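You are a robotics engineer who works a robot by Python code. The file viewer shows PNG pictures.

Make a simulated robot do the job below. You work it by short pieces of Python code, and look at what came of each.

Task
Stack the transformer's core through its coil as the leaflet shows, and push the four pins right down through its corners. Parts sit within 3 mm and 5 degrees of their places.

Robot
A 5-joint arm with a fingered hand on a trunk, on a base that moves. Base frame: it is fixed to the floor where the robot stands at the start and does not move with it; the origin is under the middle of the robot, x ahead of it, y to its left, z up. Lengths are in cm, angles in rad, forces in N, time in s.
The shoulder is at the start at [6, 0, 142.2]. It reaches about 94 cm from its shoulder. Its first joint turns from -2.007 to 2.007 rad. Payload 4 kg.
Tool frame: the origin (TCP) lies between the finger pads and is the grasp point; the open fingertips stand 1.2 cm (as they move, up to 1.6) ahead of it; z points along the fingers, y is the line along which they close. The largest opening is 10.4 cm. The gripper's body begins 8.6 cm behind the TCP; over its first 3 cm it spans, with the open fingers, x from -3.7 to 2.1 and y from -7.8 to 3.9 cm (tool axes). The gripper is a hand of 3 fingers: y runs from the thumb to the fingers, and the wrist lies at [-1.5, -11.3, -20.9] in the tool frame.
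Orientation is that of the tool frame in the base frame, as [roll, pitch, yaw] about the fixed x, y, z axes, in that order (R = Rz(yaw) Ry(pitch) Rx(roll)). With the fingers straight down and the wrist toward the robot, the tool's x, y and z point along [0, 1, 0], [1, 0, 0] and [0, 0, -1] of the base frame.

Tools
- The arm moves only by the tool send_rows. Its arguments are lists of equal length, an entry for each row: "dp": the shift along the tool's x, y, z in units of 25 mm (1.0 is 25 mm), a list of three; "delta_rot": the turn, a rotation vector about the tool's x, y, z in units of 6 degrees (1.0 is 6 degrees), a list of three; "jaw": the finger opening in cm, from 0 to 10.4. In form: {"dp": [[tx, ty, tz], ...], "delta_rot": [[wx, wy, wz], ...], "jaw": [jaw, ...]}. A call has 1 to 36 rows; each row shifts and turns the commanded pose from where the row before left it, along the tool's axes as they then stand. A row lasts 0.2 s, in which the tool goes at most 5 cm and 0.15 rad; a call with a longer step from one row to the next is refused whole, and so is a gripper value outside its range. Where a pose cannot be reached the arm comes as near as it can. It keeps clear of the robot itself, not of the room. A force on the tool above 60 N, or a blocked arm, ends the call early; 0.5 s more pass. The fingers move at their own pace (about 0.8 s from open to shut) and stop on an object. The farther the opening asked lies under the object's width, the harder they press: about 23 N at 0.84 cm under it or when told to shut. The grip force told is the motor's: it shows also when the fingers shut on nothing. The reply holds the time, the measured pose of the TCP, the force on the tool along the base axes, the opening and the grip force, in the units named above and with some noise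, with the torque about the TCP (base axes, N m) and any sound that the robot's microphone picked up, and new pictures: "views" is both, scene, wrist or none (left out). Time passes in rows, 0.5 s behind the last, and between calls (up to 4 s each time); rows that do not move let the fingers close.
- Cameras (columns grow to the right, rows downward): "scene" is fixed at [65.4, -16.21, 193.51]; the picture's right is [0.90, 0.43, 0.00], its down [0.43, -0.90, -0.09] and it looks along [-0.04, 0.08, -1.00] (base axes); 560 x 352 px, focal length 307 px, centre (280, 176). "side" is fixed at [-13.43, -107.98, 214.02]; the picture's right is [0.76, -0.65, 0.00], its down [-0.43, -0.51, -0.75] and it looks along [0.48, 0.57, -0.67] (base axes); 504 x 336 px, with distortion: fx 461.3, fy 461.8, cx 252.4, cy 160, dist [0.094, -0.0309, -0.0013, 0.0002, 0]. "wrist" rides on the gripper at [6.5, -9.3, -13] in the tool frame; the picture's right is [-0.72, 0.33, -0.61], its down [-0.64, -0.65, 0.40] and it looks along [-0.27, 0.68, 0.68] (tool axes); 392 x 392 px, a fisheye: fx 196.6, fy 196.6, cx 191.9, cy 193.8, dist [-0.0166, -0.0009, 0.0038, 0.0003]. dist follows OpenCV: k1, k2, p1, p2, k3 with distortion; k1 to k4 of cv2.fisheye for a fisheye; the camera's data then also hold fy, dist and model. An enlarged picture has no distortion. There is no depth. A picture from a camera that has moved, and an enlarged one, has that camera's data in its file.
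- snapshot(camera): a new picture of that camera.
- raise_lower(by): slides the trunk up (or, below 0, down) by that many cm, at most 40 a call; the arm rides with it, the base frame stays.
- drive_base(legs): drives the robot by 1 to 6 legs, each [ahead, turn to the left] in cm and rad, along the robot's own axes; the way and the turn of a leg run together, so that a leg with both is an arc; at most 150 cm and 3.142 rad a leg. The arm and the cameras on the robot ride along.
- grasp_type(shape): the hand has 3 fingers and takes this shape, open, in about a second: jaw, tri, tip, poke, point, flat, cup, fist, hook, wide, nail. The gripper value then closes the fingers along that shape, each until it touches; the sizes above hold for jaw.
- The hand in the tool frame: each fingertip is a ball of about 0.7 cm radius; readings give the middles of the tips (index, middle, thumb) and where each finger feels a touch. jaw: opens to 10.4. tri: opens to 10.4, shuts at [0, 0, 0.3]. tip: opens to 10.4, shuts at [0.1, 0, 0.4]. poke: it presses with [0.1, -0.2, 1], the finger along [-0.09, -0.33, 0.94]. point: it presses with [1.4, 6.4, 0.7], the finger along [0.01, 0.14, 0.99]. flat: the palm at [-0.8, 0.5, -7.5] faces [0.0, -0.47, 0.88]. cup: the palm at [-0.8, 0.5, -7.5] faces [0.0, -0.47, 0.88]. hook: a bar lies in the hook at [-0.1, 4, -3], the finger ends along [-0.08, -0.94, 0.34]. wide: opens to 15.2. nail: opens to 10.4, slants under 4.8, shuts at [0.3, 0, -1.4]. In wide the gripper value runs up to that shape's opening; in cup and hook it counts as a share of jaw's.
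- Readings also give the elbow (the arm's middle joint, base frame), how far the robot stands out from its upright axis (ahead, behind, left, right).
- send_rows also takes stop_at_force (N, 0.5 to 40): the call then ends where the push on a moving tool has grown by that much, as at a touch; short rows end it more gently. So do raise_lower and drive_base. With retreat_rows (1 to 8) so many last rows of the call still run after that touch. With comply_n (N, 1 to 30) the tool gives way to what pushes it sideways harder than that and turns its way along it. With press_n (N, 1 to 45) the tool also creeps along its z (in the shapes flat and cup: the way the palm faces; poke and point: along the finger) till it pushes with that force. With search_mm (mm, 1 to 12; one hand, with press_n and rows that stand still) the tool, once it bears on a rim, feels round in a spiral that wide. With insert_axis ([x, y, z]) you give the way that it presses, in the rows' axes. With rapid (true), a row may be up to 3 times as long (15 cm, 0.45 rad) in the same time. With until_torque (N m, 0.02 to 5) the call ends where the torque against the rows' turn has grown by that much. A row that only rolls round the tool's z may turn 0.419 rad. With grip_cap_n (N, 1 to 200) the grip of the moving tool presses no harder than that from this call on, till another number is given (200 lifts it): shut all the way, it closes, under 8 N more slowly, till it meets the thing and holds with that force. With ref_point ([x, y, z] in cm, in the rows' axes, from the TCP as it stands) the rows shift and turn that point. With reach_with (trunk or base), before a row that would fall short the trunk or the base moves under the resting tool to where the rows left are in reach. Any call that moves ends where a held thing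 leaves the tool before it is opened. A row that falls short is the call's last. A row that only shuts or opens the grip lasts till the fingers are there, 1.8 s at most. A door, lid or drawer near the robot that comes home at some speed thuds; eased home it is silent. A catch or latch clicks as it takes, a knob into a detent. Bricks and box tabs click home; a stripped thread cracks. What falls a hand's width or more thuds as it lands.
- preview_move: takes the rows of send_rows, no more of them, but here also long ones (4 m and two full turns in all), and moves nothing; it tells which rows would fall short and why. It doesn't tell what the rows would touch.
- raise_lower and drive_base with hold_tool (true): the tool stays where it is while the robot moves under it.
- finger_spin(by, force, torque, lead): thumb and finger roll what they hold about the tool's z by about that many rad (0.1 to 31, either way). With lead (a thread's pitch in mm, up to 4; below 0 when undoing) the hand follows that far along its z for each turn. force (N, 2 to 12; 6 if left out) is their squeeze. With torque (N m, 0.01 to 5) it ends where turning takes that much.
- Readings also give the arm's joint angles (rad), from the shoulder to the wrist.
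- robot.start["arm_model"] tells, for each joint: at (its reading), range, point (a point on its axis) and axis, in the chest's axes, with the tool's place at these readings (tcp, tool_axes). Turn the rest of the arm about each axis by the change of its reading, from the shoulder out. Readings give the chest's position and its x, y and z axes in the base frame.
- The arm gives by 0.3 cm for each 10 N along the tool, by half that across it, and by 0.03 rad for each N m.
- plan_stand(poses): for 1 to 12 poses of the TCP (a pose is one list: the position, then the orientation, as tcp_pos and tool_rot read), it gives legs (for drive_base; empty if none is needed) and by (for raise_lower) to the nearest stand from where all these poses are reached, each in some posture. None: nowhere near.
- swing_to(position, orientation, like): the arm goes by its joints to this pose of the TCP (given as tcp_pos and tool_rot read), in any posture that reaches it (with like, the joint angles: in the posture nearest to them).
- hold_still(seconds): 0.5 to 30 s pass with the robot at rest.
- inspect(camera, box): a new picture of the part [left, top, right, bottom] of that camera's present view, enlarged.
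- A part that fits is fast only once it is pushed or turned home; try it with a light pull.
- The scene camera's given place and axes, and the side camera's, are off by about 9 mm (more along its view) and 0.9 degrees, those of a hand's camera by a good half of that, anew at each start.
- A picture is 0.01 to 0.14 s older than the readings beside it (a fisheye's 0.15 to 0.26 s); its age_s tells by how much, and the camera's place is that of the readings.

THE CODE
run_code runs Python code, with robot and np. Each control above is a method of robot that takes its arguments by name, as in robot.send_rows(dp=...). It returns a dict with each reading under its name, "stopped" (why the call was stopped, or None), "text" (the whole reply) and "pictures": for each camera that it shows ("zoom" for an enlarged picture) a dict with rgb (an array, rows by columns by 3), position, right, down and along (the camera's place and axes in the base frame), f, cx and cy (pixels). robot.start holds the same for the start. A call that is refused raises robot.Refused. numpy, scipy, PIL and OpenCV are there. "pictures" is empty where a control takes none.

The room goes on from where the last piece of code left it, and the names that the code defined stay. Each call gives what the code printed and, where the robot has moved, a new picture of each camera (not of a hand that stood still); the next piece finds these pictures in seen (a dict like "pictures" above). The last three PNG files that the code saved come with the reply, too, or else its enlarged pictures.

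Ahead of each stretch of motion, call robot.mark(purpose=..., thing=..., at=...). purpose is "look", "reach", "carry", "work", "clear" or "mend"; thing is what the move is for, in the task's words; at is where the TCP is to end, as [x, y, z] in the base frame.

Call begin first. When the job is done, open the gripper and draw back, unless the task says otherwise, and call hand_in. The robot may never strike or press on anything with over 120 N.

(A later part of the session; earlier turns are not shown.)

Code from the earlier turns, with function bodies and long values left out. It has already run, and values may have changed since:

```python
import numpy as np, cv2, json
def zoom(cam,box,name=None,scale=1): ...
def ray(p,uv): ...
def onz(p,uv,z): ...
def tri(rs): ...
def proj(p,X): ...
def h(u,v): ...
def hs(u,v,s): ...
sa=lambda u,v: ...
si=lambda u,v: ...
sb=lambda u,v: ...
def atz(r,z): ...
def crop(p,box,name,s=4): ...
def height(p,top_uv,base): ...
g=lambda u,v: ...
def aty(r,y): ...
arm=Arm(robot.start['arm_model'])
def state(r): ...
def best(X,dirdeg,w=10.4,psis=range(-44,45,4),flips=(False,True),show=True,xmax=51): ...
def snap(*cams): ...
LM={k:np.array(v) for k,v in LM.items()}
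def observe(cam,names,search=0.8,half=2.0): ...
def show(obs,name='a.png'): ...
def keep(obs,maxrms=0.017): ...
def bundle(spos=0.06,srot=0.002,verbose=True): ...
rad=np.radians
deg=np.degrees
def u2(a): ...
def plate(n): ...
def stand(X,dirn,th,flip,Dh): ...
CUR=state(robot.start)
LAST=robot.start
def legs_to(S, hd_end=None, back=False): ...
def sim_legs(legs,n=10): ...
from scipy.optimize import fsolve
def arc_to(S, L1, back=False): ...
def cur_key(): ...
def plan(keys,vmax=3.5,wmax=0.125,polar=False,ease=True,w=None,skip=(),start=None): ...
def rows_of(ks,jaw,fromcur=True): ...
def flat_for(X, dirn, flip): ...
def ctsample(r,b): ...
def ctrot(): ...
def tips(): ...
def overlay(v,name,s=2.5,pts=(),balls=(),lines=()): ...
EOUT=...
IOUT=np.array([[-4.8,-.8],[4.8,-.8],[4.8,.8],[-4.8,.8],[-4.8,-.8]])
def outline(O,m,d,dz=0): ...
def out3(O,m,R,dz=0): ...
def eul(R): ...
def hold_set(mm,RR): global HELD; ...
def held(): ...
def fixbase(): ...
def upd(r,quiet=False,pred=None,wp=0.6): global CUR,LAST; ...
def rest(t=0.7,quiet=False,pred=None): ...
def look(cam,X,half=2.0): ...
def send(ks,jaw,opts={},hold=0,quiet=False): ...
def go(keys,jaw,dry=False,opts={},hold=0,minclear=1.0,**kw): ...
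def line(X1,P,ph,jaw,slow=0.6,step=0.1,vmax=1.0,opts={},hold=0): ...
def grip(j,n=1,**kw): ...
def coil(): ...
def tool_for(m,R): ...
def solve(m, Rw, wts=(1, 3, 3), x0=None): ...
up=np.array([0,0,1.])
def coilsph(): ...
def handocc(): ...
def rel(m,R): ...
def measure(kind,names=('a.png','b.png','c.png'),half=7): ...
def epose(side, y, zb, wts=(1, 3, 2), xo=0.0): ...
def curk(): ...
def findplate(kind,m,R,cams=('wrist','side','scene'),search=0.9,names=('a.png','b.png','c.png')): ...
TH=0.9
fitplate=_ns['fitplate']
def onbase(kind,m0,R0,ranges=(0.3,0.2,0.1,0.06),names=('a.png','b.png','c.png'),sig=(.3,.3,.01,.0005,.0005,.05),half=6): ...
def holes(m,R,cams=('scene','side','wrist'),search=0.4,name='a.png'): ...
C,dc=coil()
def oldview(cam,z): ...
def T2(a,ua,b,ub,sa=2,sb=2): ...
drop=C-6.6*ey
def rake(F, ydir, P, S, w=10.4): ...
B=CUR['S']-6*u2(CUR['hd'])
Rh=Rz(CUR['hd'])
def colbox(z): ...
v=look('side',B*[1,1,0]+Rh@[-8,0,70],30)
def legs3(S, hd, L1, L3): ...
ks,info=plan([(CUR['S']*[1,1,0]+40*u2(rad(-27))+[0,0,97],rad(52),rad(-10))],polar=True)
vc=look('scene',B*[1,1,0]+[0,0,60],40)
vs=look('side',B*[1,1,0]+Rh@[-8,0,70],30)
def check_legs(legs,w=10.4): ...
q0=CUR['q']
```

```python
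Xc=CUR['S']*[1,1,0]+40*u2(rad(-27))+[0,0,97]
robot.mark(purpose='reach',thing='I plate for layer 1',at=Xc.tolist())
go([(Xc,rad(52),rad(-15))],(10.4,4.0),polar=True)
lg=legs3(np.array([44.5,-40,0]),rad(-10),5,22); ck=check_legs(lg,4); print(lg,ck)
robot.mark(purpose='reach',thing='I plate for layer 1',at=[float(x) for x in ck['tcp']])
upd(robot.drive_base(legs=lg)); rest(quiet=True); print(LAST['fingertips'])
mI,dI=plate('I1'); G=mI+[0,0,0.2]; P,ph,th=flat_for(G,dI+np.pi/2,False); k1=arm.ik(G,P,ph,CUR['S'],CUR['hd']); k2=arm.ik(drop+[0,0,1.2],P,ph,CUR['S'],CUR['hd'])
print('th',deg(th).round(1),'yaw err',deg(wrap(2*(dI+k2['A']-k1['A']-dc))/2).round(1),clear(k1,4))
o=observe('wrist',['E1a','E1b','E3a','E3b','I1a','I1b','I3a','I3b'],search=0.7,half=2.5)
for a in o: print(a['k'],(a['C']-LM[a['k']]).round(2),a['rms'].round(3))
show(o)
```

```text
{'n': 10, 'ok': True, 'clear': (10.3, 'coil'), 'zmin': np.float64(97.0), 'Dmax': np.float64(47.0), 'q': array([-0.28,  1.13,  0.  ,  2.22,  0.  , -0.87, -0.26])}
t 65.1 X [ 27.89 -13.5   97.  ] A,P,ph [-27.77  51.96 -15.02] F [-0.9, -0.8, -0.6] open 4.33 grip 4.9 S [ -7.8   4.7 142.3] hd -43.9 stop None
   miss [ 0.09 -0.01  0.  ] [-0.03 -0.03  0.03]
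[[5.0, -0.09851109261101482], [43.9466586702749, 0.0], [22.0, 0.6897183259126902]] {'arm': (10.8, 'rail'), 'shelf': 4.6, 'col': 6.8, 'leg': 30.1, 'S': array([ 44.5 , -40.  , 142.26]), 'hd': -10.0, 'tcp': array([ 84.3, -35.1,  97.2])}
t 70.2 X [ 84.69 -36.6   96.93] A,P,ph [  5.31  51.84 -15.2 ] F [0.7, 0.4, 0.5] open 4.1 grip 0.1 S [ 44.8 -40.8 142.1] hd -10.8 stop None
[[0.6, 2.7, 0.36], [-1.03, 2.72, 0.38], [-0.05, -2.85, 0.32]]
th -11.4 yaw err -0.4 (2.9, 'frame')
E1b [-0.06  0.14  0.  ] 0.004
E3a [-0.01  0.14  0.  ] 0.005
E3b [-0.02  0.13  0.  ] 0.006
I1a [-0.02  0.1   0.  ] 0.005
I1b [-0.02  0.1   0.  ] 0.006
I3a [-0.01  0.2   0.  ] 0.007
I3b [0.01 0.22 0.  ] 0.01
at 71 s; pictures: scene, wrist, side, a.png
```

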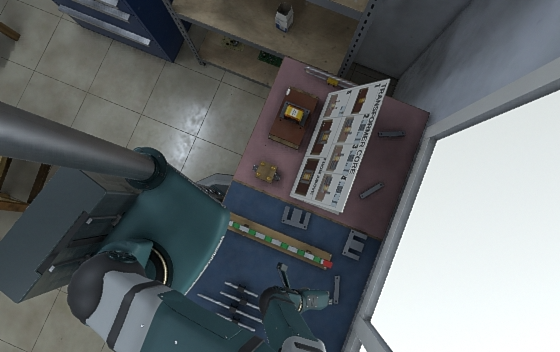

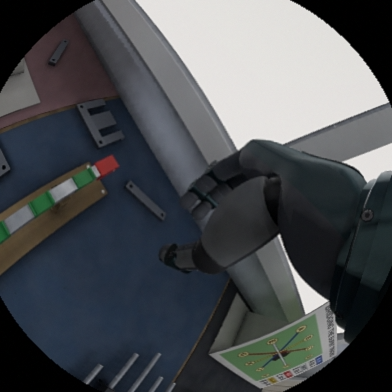

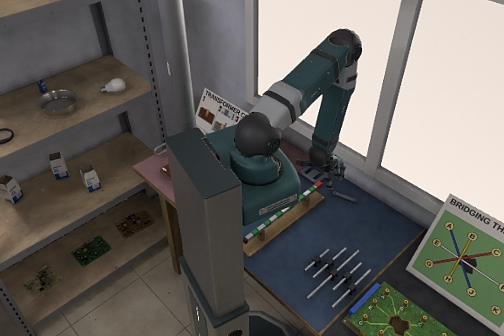

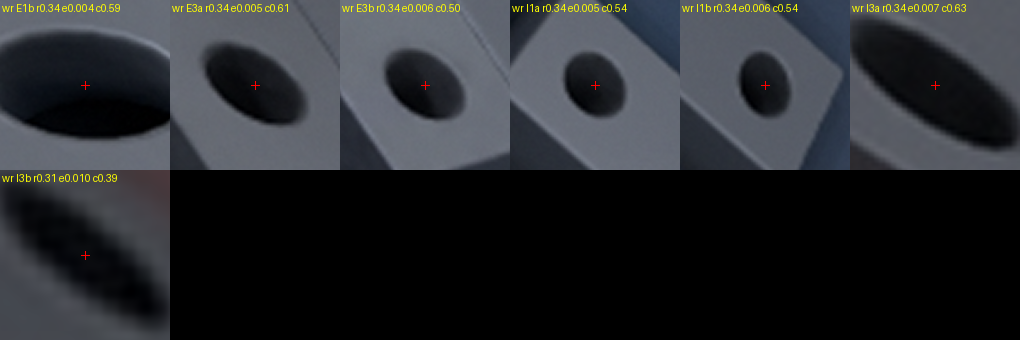

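```python
keep(o,0.009); bundle(spos=0.09,srot=0.0017,verbose=False); C,dc=coil(); ex,ey=u2(dc),u2(dc+np.pi/2); H4=np.array([LM[k] for k in ('Hnr','Hfr','Hnl','Hfl')])
mI,dI=plate('I1'); G=mI+[0,0.08,0.2]; P,ph,th=flat_for(G,dI+np.pi/2,False); P-=rad(1.2)
robot.mark(purpose='reach',thing='I plate for layer 1',at=G.tolist())
go([(G+[-2.5,-0.4,6],P,ph),(G+[0,0,1.6],P,ph)],3.6,vmax=2.5)
line(G,P,ph,3.6,slow=0.6,opts=dict(stop_at_force=3)); rest(0.5); print(tips())
snap('scene','side')
v=look('wrist',mI,6.5); overlay(v,'a.png',balls=tips(),lines=[outline(IOUT,mI,dI)])
v=look('side',mI,6); overlay(v,'b.png',2,balls=tips(),lines=[outline(IOUT,mI,dI)])
```

```text
{'n': 9, 'ok': True, 'clear': (2.5, 'frame'), 'zmin': np.float64(82.81), 'Dmax': np.float64(55.0), 'q': array([-0.3 ,  1.56,  0.  ,  1.54,  0.  , -0.66, -0.32])}
t 73.1 X [ 95.54 -34.81  82.8 ] A,P,ph [  6.35  50.37 -18.41] F [-0.8, 0.4, 0.9] open 3.74 grip 0.2 S [ 44.9 -40.8 142.2] hd -10.8 stop None
   miss [ 0.02 -0.08 -0.08] [ 0.03  0.04 -0.05]
t 75.5 X [ 95.6  -34.83  81.48] A,P,ph [  6.31  50.4  -18.49] F [-0.4, 0.7, 2.8] open 3.66 grip 0.1 S [ 44.9 -40.8 142.2] hd -10.8 stop stopped in row 9: the force on the tool changed by as much as was asked; the commanded pose now lies on the row's line, as far along as the tool got
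    {'touch': [[1.01, 2.63, 1.21], None, None]}
   miss [ 0.07 -0.03  0.27] [-0.03  0.06 -0.04]
t 76.0 X [ 95.59 -34.82  81.48] A,P,ph [  6.32  50.38 -18.48] F [-0.7, -0.1, 2.1] open 3.62 grip 0.1 S [ 44.9 -40.8 142.2] hd -10.8 stop None
    {'mean force': [0.03, 0.18, 2.11], 'touch': [[1.06, 2.65, 1.25], None, None]}
[[ 97.742 -33.456  81.006]
 [ 98.319 -35.062  81.347]
 [ 93.227 -35.854  81.158]]
at 76 s; pictures: scene, wrist, side, a.png, b.png
```

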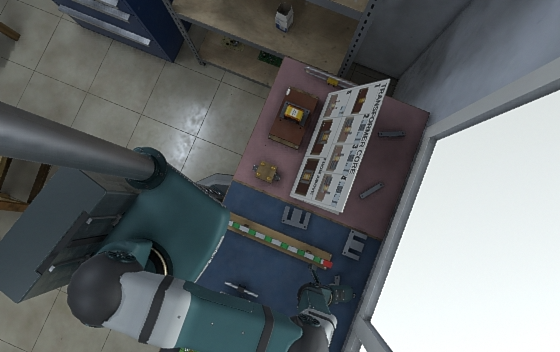

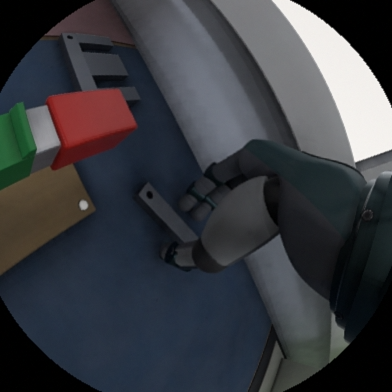

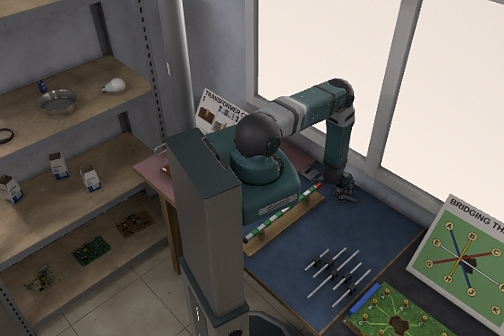

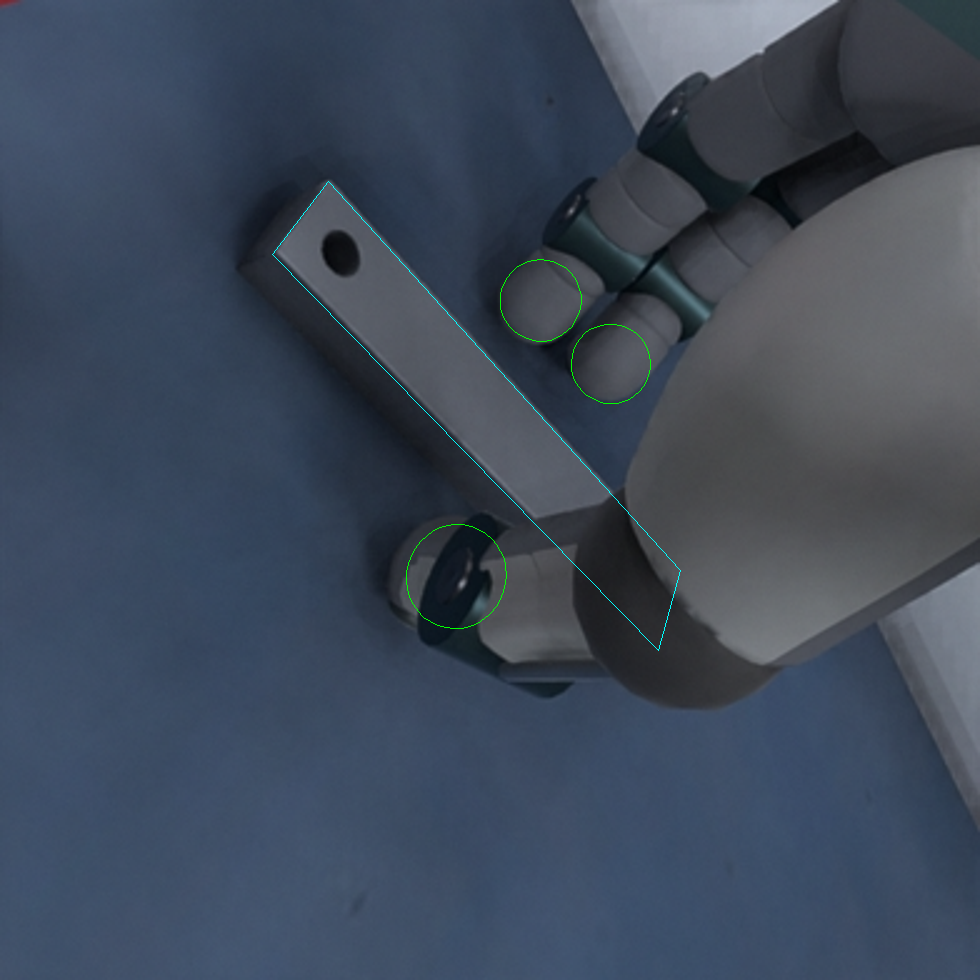

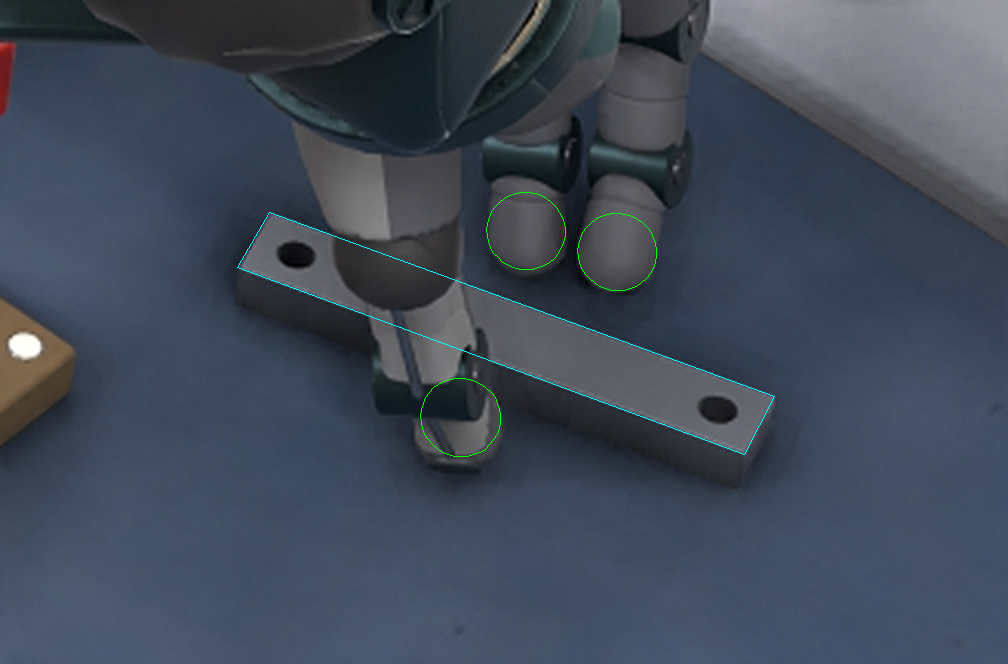

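```python
X0,P0,ph0=cur_key(); X1=X0+[-0.04,-0.02,-0.04]
robot.mark(purpose='reach',thing='I plate for layer 1',at=X1.tolist())
send([curk()]+[arm.ik(X0+(X1-X0)*t,P0-rad(2.5)*t,ph0+rad(1.5)*t,CUR['S'],CUR['hd']) for t in (0.5,1)],[3.0,2.4],quiet=True)
grip(0.5,2,grip_cap_n=8); print(LAST['fingertips'],tips())
X0,P0,ph0=cur_key()
robot.mark(purpose='carry',thing='I plate for layer 1',at=(X0+[0,0,1.2]).tolist())
send([curk()]+[arm.ik(X0+up*z,P0,ph0,CUR['S'],CUR['hd']) for z in (0.2,0.6,1.2)],0.5); rest(0.6); print(LAST['fingertips'])
snap('scene','side'); m0=mI+1.15*up; R0=Rz(dI)
vw=look('wrist',m0,6.5); vs=look('side',m0,6); a,b,inf=fitplate([vw,vs],'I',m0,R0,sig=(.3,.3,.3,.1,.05,.05),ranges=(0.35,0.25,0.15,0.08)); print(a,eul(b),inf)
overlay(vw,'a.png',balls=tips(),lines=[out3(IOUT,a,b)]); overlay(vs,'b.png',2,lines=[out3(IOUT,a,b),out3(IOUT,a,b,-TH)])
```

```text
t 77.7 X [ 95.54 -34.85  81.44] A,P,ph [  6.26  47.86 -17.03] F [-0.5, 0.0, 1.1] open 1.88 grip 4.1 S [ 44.9 -40.8 142.2] hd -10.8 stop None
    {'mean force': [-0.44, 0.5, 1.49], 'touch': [[0.69, 0.75, 0.29], None, [0.33, -1.43, 0.87]]}
[[0.6, 1.41, 0.4], [-1.08, 1.66, 0.41], [0.03, -1.52, 0.17]] [[ 96.721 -33.884  81.027]
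 [ 97.494 -35.358  81.363]
 [ 94.123 -35.366  81.17 ]]
t 79.0 X [ 95.56 -34.79  82.6 ] A,P,ph [  6.28  47.83 -17.13] F [0.0, 0.6, 0.3] open 0.93 grip 5.3 S [ 44.9 -40.8 142.2] hd -10.8 stop stopped in row 3: the held thing left the tool; the commanded pose is now the measured one
   miss [ 0.02  0.06 -0.04] [-0.06 -0.04  0.17]
t 79.6 X [ 95.56 -34.79  82.6 ] A,P,ph [  6.28  47.83 -17.13] F [0.1, -1.1, -0.4] open 0.33 grip 0.0 S [ 44.9 -40.8 142.2] hd -10.8 stop None
    {'mean force': [-0.14, 0.29, -0.43]}
[[0.59, 0.88, 0.39], [-1.15, 0.8, 0.42], [0.02, -1.01, 0.24]]
[ 95.779 -35.01   81.979] [ -1.39  -2.37 -70.05] {'dx': array([ 0.248, -0.133, -0.185]), 'drot': array([-2.7 ,  0.48, -1.09]), 'n': 82, 'ins': array([-0.003,  0.031]), 'inl': 52, 'sd': array([0.02, 0.01, 0.03, 0.53, 0.91, 0.36])}
at 80 s; pictures: scene, wrist, side, a.png, b.png
```

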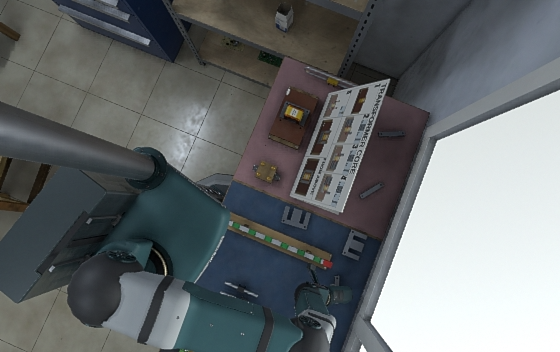

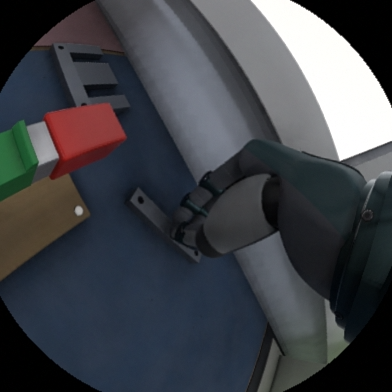

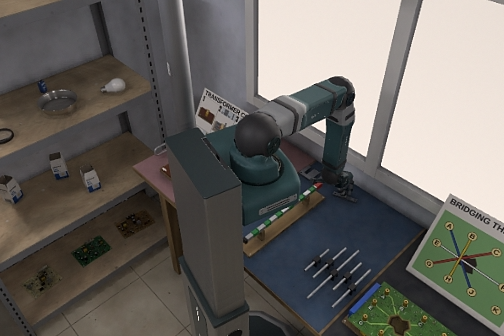

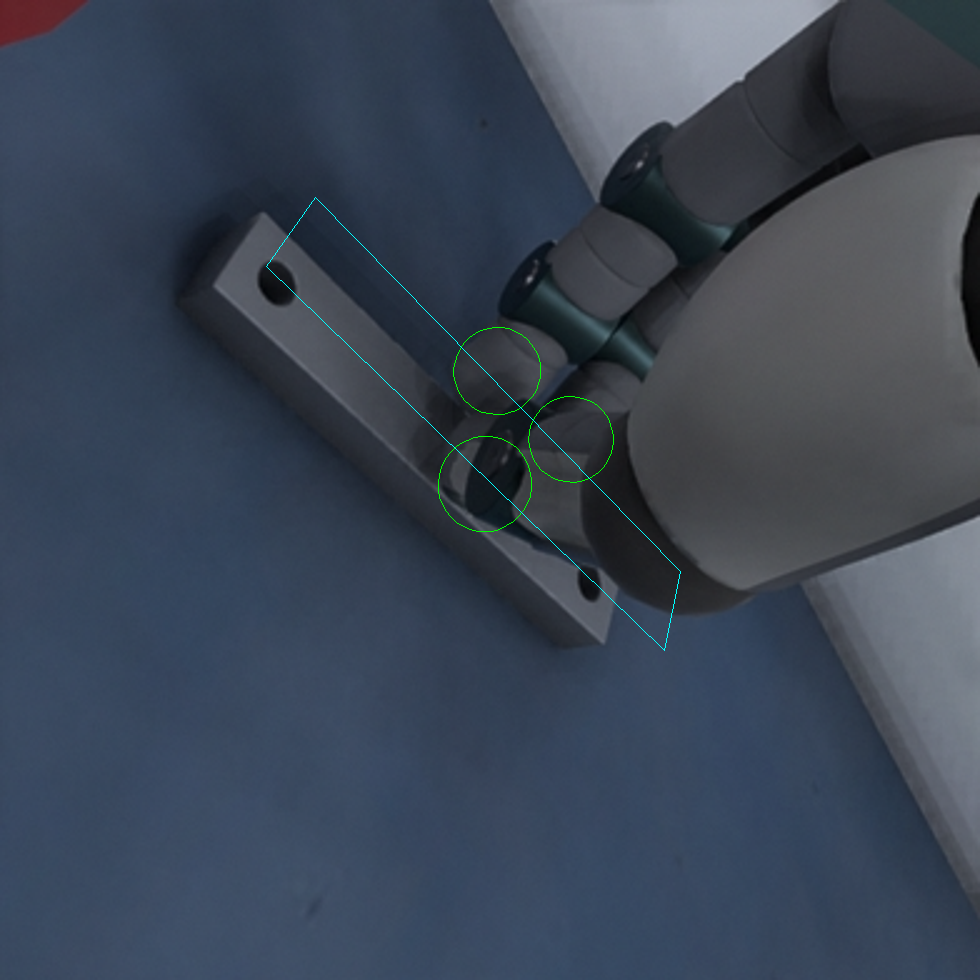

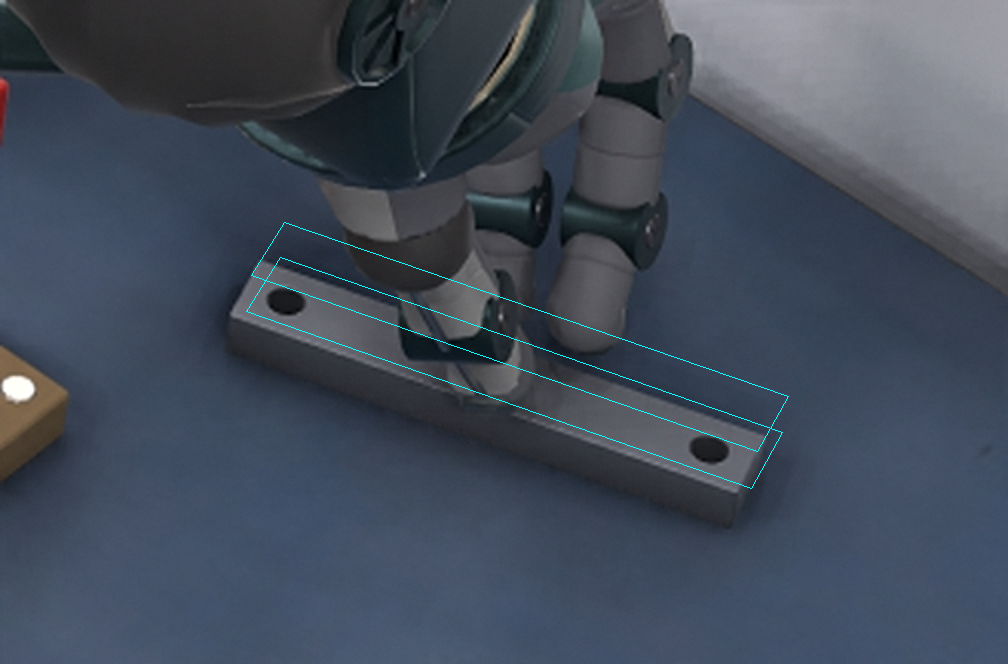

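```python
robot.mark(purpose='mend',thing='I plate for layer 1',at=CUR['X'].tolist())
upd(robot.grasp_type(shape='nail'),pred=(CUR['X'],CUR['R'])); print(LAST['fingertips'])
grip(2.8,1); rest(0.5); print(LAST['fingertips'],tips())
snap('scene','side')
def ontable(kind,m,d,cams=('side','scene','wrist'),ranges=(0.4,0.25,0.12,0.07),half=6,names=('a.png','b.png','c.png')):
    snap('scene','side'); O=EOUT if kind=='E' else IOUT; cen=m+(2.4*u2(d+np.pi/2) if kind=='E' else 0); vv=[look(c,cen,half) for c in cams]; res={}
    for c,v,n in zip(cams,vv,names):
        if v is None: continue
        a,b,inf=fitplate([v],kind,m,Rz(d),sig=(.5,.5,.005,.0005,.0005,.1),ranges=ranges); res[c]=(a,np.arctan2(b[1,0],b[0,0])); print(c,a,deg(res[c][1]).round(2),inf['n'],inf['inl'])
        if n: overlay(v,n,2.5 if c=='wrist' else 2,lines=[out3(O,a,b)],balls=tips())
    return res
res=ontable('I',mI,dI,cams=('side','wrist'))
```

```text
t 80.5 X [ 95.56 -34.79  82.6 ] A,P,ph [  6.29  47.83 -17.13] F [0.5, -0.5, -0.1] open 9.59 grip 0.1 S [ 44.9 -40.8 142.2] hd -10.8 stop None
[[0.09, 5.57, 0.33], [-0.88, -0.35, -4.74], [0.02, -5.77, 0.18]]
t 82.6 X [ 95.56 -34.79  82.6 ] A,P,ph [  6.29  47.83 -17.13] F [-0.4, -0.5, -0.8] open 2.88 grip 0.1 S [ 44.9 -40.8 142.2] hd -10.8 stop None
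    {'mean force': [0.02, -0.22, 0.08]}
t 83.1 X [ 95.56 -34.79  82.6 ] A,P,ph [  6.29  47.83 -17.13] F [-0.1, 0.1, 0.1] open 2.74 grip 0.1 S [ 44.9 -40.8 142.2] hd -10.8 stop None
    {'mean force': [0.13, -0.24, -0.27]}
[[0.27, 2.07, -1.41], [-0.88, -0.35, -4.74], [0.14, -2.28, -1.48]] [[ 97.233 -33.608  84.058]
 [ 94.904 -34.949  87.382]
 [ 93.185 -35.196  83.864]]
side [ 95.507 -34.894  81.014] -67.82 139 135
wrist [ 95.607 -34.812  81.014] -67.94 117 106
at 83 s; pictures: scene, wrist, side, a.png, b.png
```

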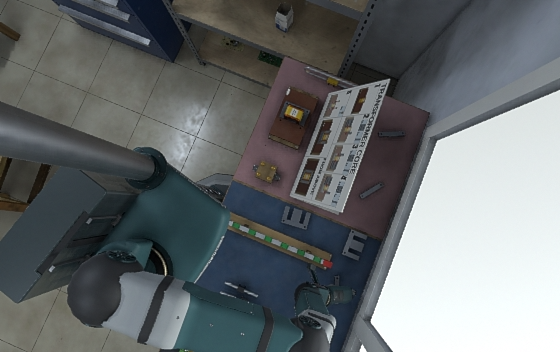

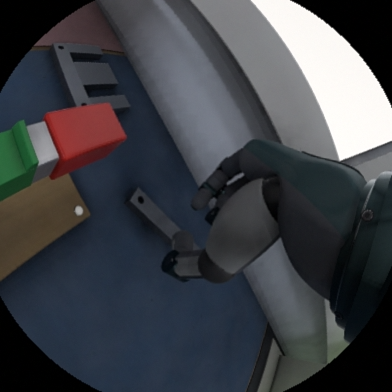

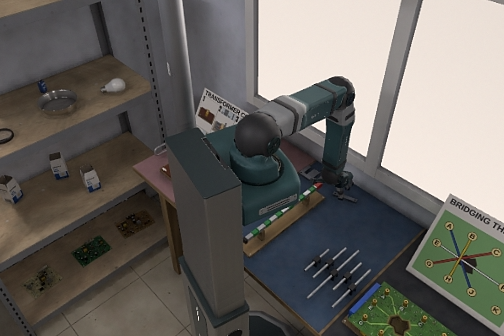

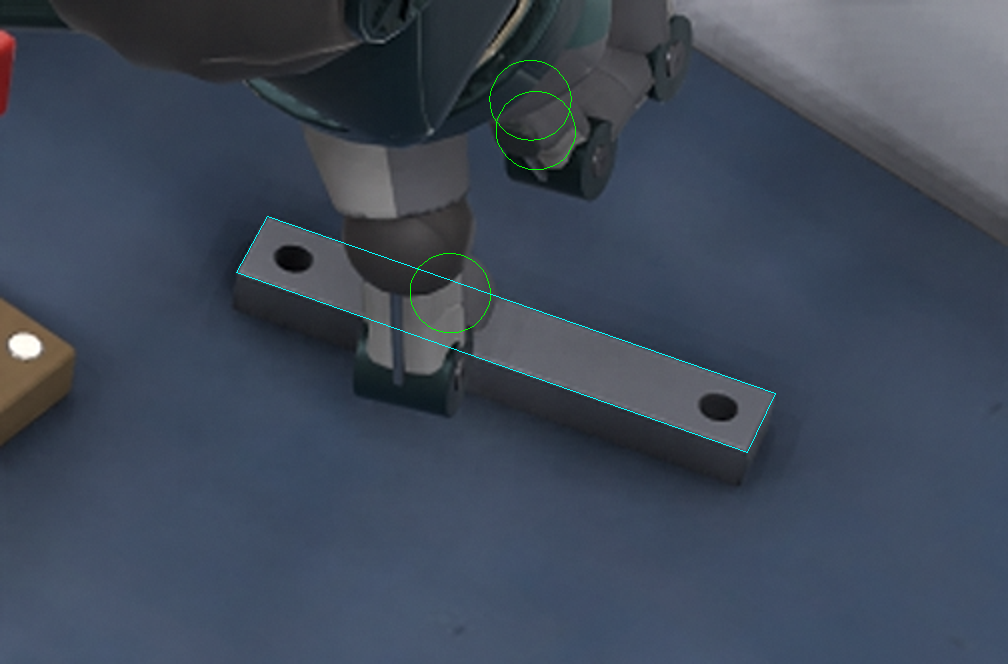

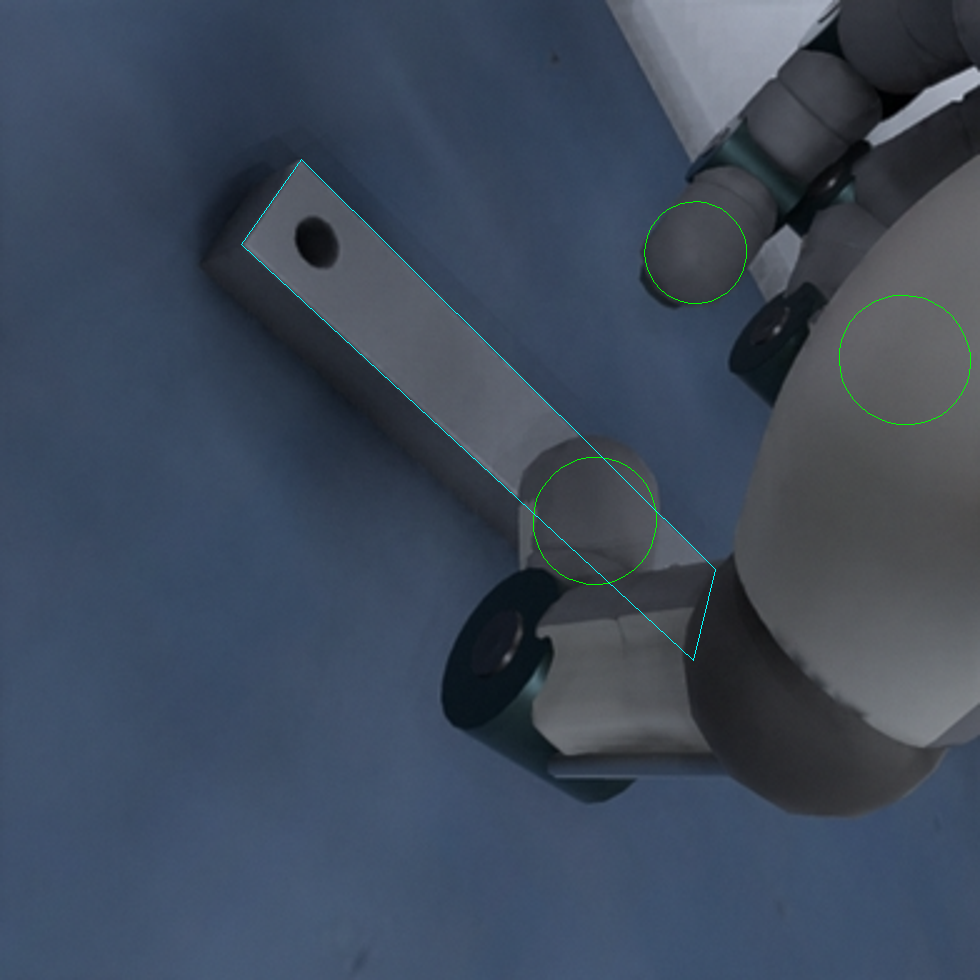

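```python
mI,dI=res['wrist']; mI=mI+[-0.02,-0.02,0]
P,ph,th=flat_for(mI,dI+np.pi/2,False); k=arm.ik(mI,P,ph,CUR['S'],CUR['hd']); NT=np.array([0.2,-0.03,-1.45])
G=mI*[1,1,0]+[0,0,80.8]-k['R']@NT; k=arm.ik(G,P,ph,CUR['S'],CUR['hd']); print(deg(th),G,clear(k,3))
robot.mark(purpose='mend',thing='I plate for layer 1',at=G.tolist())
line(G,P,ph,2.8,slow=0.8,opts=dict(stop_at_force=2.5)); rest(0.5); print(LAST['fingertips'],tips())
snap('scene','side')
v=look('wrist',mI,5); overlay(v,'a.png',lines=[outline(IOUT,mI,dI)])
v=look('side',mI,6); overlay(v,'b.png',2)
```

```text
-12.179256444094046 [ 95.803 -35.286  79.425] (1.2, 'rail')
t 86.9 X [ 95.75 -35.28  79.63] A,P,ph [  5.92  51.11 -19.68] F [-0.2, -0.7, 1.5] open 2.77 grip 0.0 S [ 44.9 -40.8 142.2] hd -10.8 stop stopped in row 13: the force on the tool changed by as much as was asked; the commanded pose now lies on the row's line, as far along as the tool got
    {'touch': [[0.66, 1.7, -0.74], None, None]}
   miss [-0.05  0.01  0.21] [ 0.05 -0.2  -0.01]
t 87.4 X [ 95.77 -35.27  79.65] A,P,ph [  5.92  51.09 -19.67] F [-1.6, -0.6, 2.7] open 2.75 grip 0.1 S [ 44.9 -40.8 142.2] hd -10.8 stop None
    {'mean force': [-0.69, -0.67, 2.08], 'touch': [[0.59, 1.73, -0.7], None, None]}
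[[0.27, 2.07, -1.41], [-0.88, -0.35, -4.74], [0.14, -2.28, -1.48]] [[ 97.484 -33.993  80.977]
 [ 95.373 -35.277  84.465]
 [ 93.477 -35.693  81.055]]
at 87 s; pictures: scene, wrist, side, a.png, b.png
```

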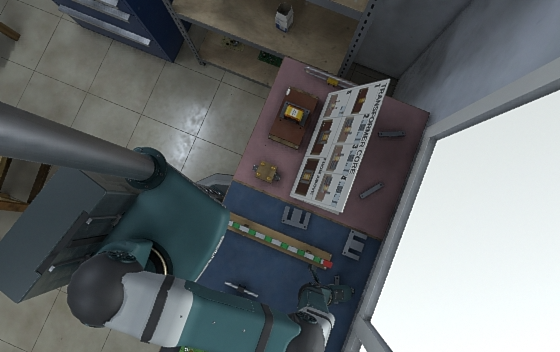

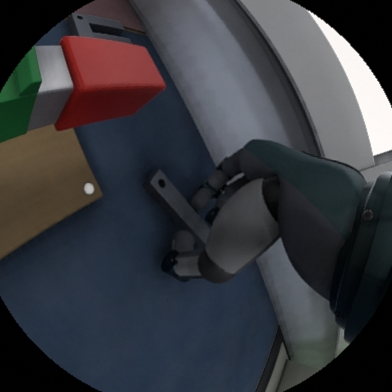

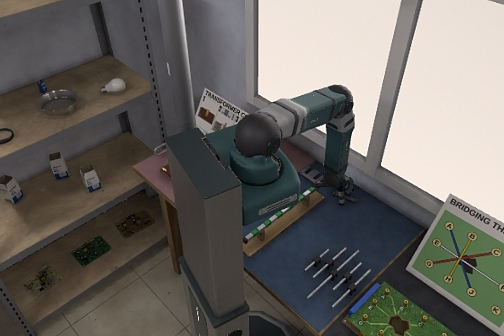

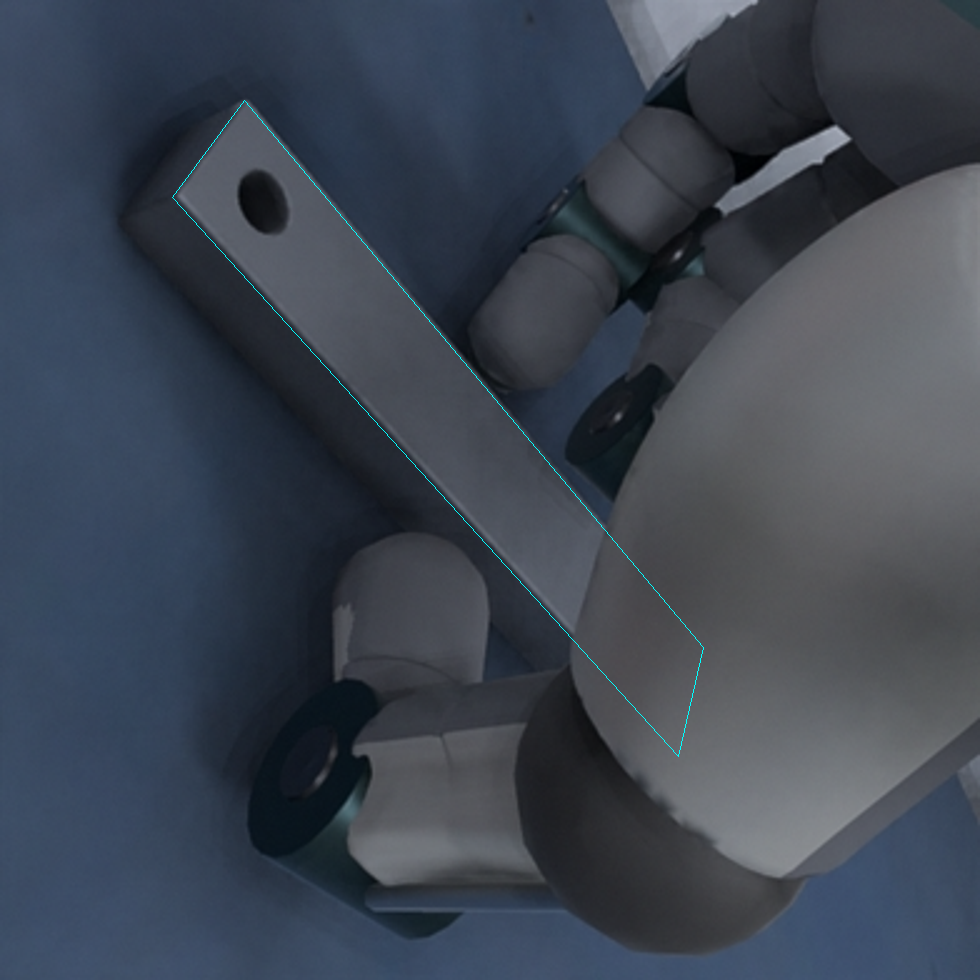

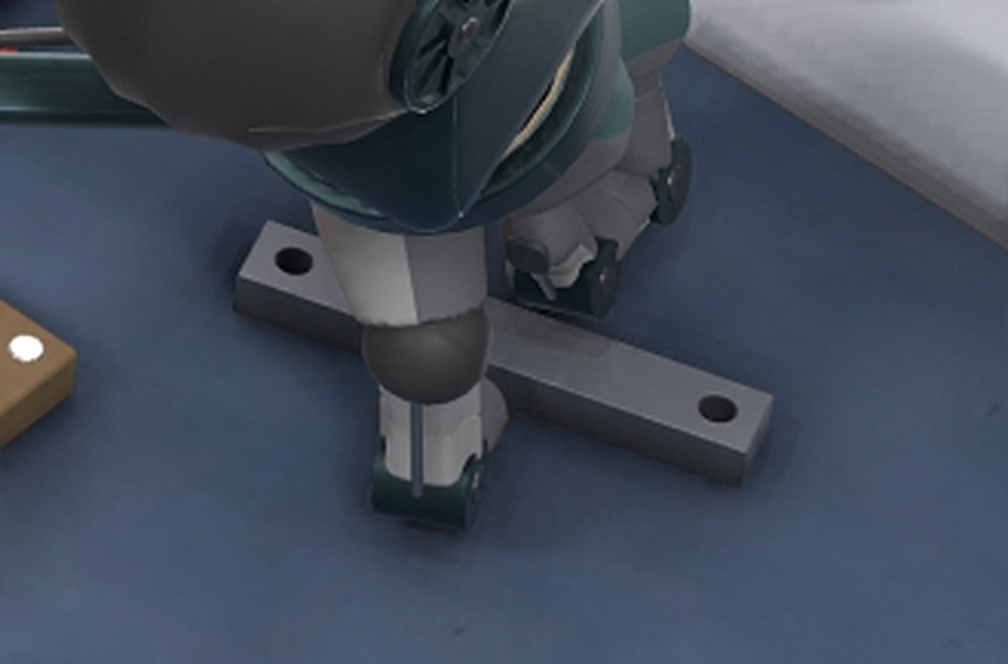

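```python
X0,P0,ph0=cur_key()
send([curk(),arm.ik(X0-0.03*up,P0-rad(1.0),ph0,CUR['S'],CUR['hd'])],2.8,quiet=True)
upd(robot.send_rows(dp=[[0,0,0]]*5,delta_rot=[[0,0,0]]*5,jaw=[0.]*5,grip_cap_n=8,press_n=3)); print(LAST['fingertips'],tips())
snap('scene','side')
v=look('wrist',mI,5); overlay(v,'a.png',lines=[outline(IOUT,mI,dI)])
v=look('side',mI,6); overlay(v,'b.png',2)
```

```text
t 91.2 X [ 95.77 -35.25  79.61] A,P,ph [  5.92  50.09 -19.5 ] F [0.8, 1.6, 2.1] open 1.18 grip 6.7 S [ 44.9 -40.8 142.2] hd -10.8 stop None
    {'mean force': [-0.86, 0.51, 3.02], 'touch': [[0.4, 0.66, -1.02], None, [0.19, -1.02, -1.26]]}
[[0.22, 1.15, -1.42], [-0.97, -0.26, -5.94], [0.33, -1.65, -1.54]] [[ 96.625 -34.358  80.971]
 [ 95.29  -35.089  85.61 ]
 [ 93.968 -35.256  81.005]]
at 91 s; pictures: scene, wrist, side, a.png, b.png
```

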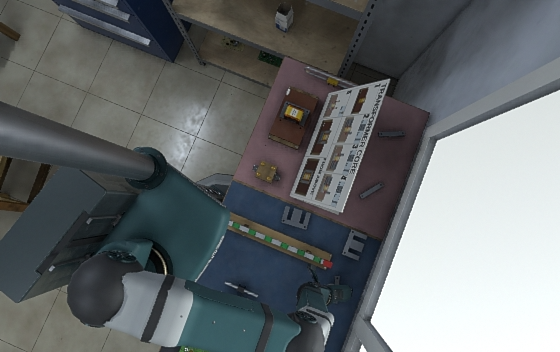

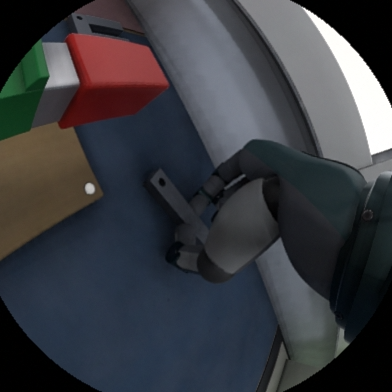

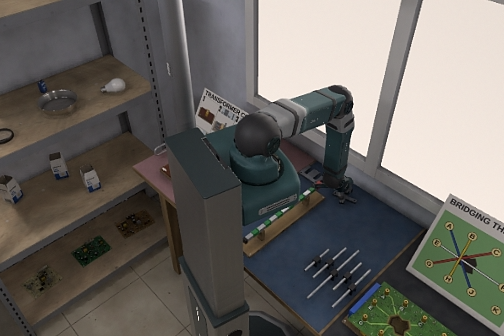

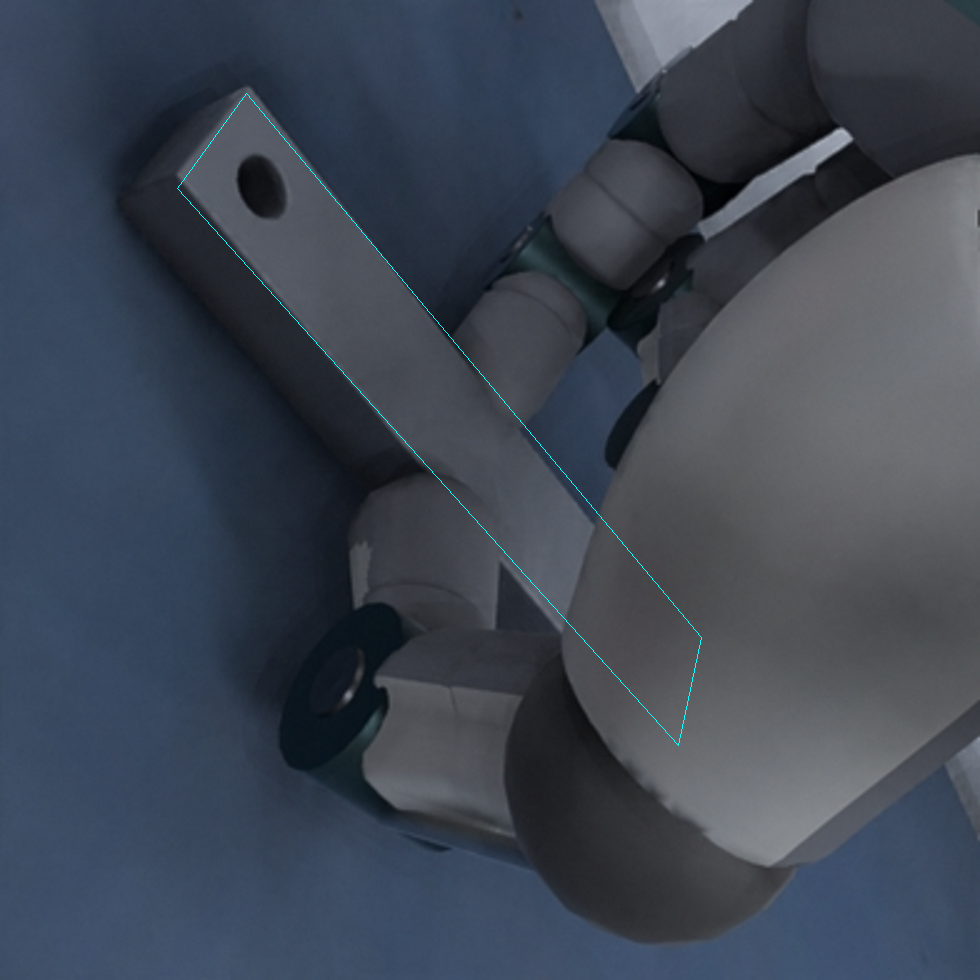

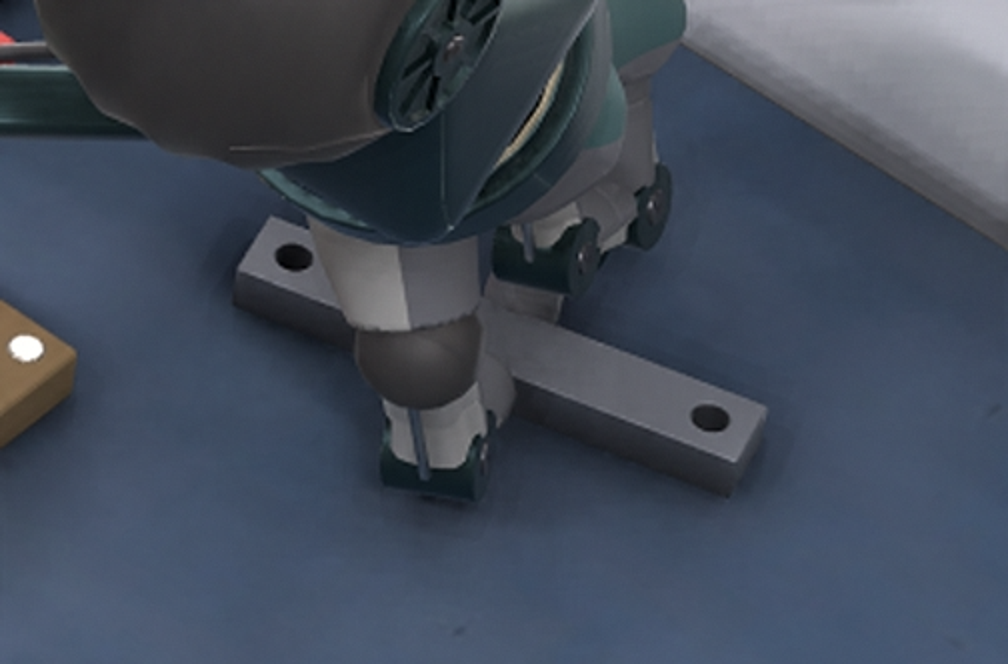

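```python
res=ontable('I',mI,dI-rad(2),cams=('side','wrist'),names=(None,None)); hold_set(res['wrist'][0],Rz(res['wrist'][1]))
X0,P0,ph0=cur_key()
robot.mark(purpose='carry',thing='I plate for layer 1',at=(X0+[0,0,2]).tolist())
send([curk()]+[arm.ik(X0+up*z,P0,ph0,CUR['S'],CUR['hd']) for z in (0.2,0.6,1.3,2.0)],0.); rest(0.6); print(LAST['fingertips'])
snap('scene','side'); m0,R0=held()
vw=look('wrist',m0,6.5); vs=look('side',m0,6); a,b,inf=fitplate([vw,vs],'I',m0,R0,sig=(.3,.3,.3,.1,.1,.05),ranges=(0.35,0.25,0.15,0.08)); print(a,eul(b),inf)
overlay(vw,'a.png',lines=[out3(IOUT,a,b)]); overlay(vs,'b.png',2,lines=[out3(IOUT,a,b),out3(IOUT,a,b,-TH)])
```

```text
side [ 95.422 -34.879  81.014] -70.4 130 125
wrist [ 95.472 -34.802  81.014] -70.37 97 94
t 92.5 X [ 95.76 -35.25  81.61] A,P,ph [  5.91  50.1  -19.49] F [0.1, 0.6, -1.4] open 1.09 grip 8.1 S [ 44.9 -40.8 142.2] hd -10.8 stop None
    {'touch': [[0.18, 0.61, -1.18], None, [0.13, -1.01, -1.3]]}
   miss [-0.06 -0.02  0.02] [0.01 0.02 0.01]
t 93.1 X [ 95.74 -35.26  81.62] A,P,ph [  5.94  50.13 -19.47] F [-0.6, -0.2, -1.1] open 1.01 grip 7.9 S [ 44.9 -40.8 142.2] hd -10.8 stop None
    {'mean force': [0.18, 0.18, -0.98], 'touch': [[-0.01, 0.58, -1.11], None, [0.24, -1.01, -1.18]]}
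[[0.39, 1.16, -1.29], [-0.85, -0.21, -5.75], [0.32, -1.51, -1.48]]
[ 95.462 -34.821  82.89 ] [  0.52  -0.47 -69.4 ] {'dx': array([ 0.016, -0.005, -0.133]), 'drot': array([-0.28, -0.69,  0.98]), 'n': 227, 'ins': array([ 0.017, -0.007]), 'inl': 200, 'sd': array([0.02, 0.01, 0.02, 0.33, 0.58, 0.23])}
at 93 s; pictures: scene, wrist, side, a.png, b.png
```

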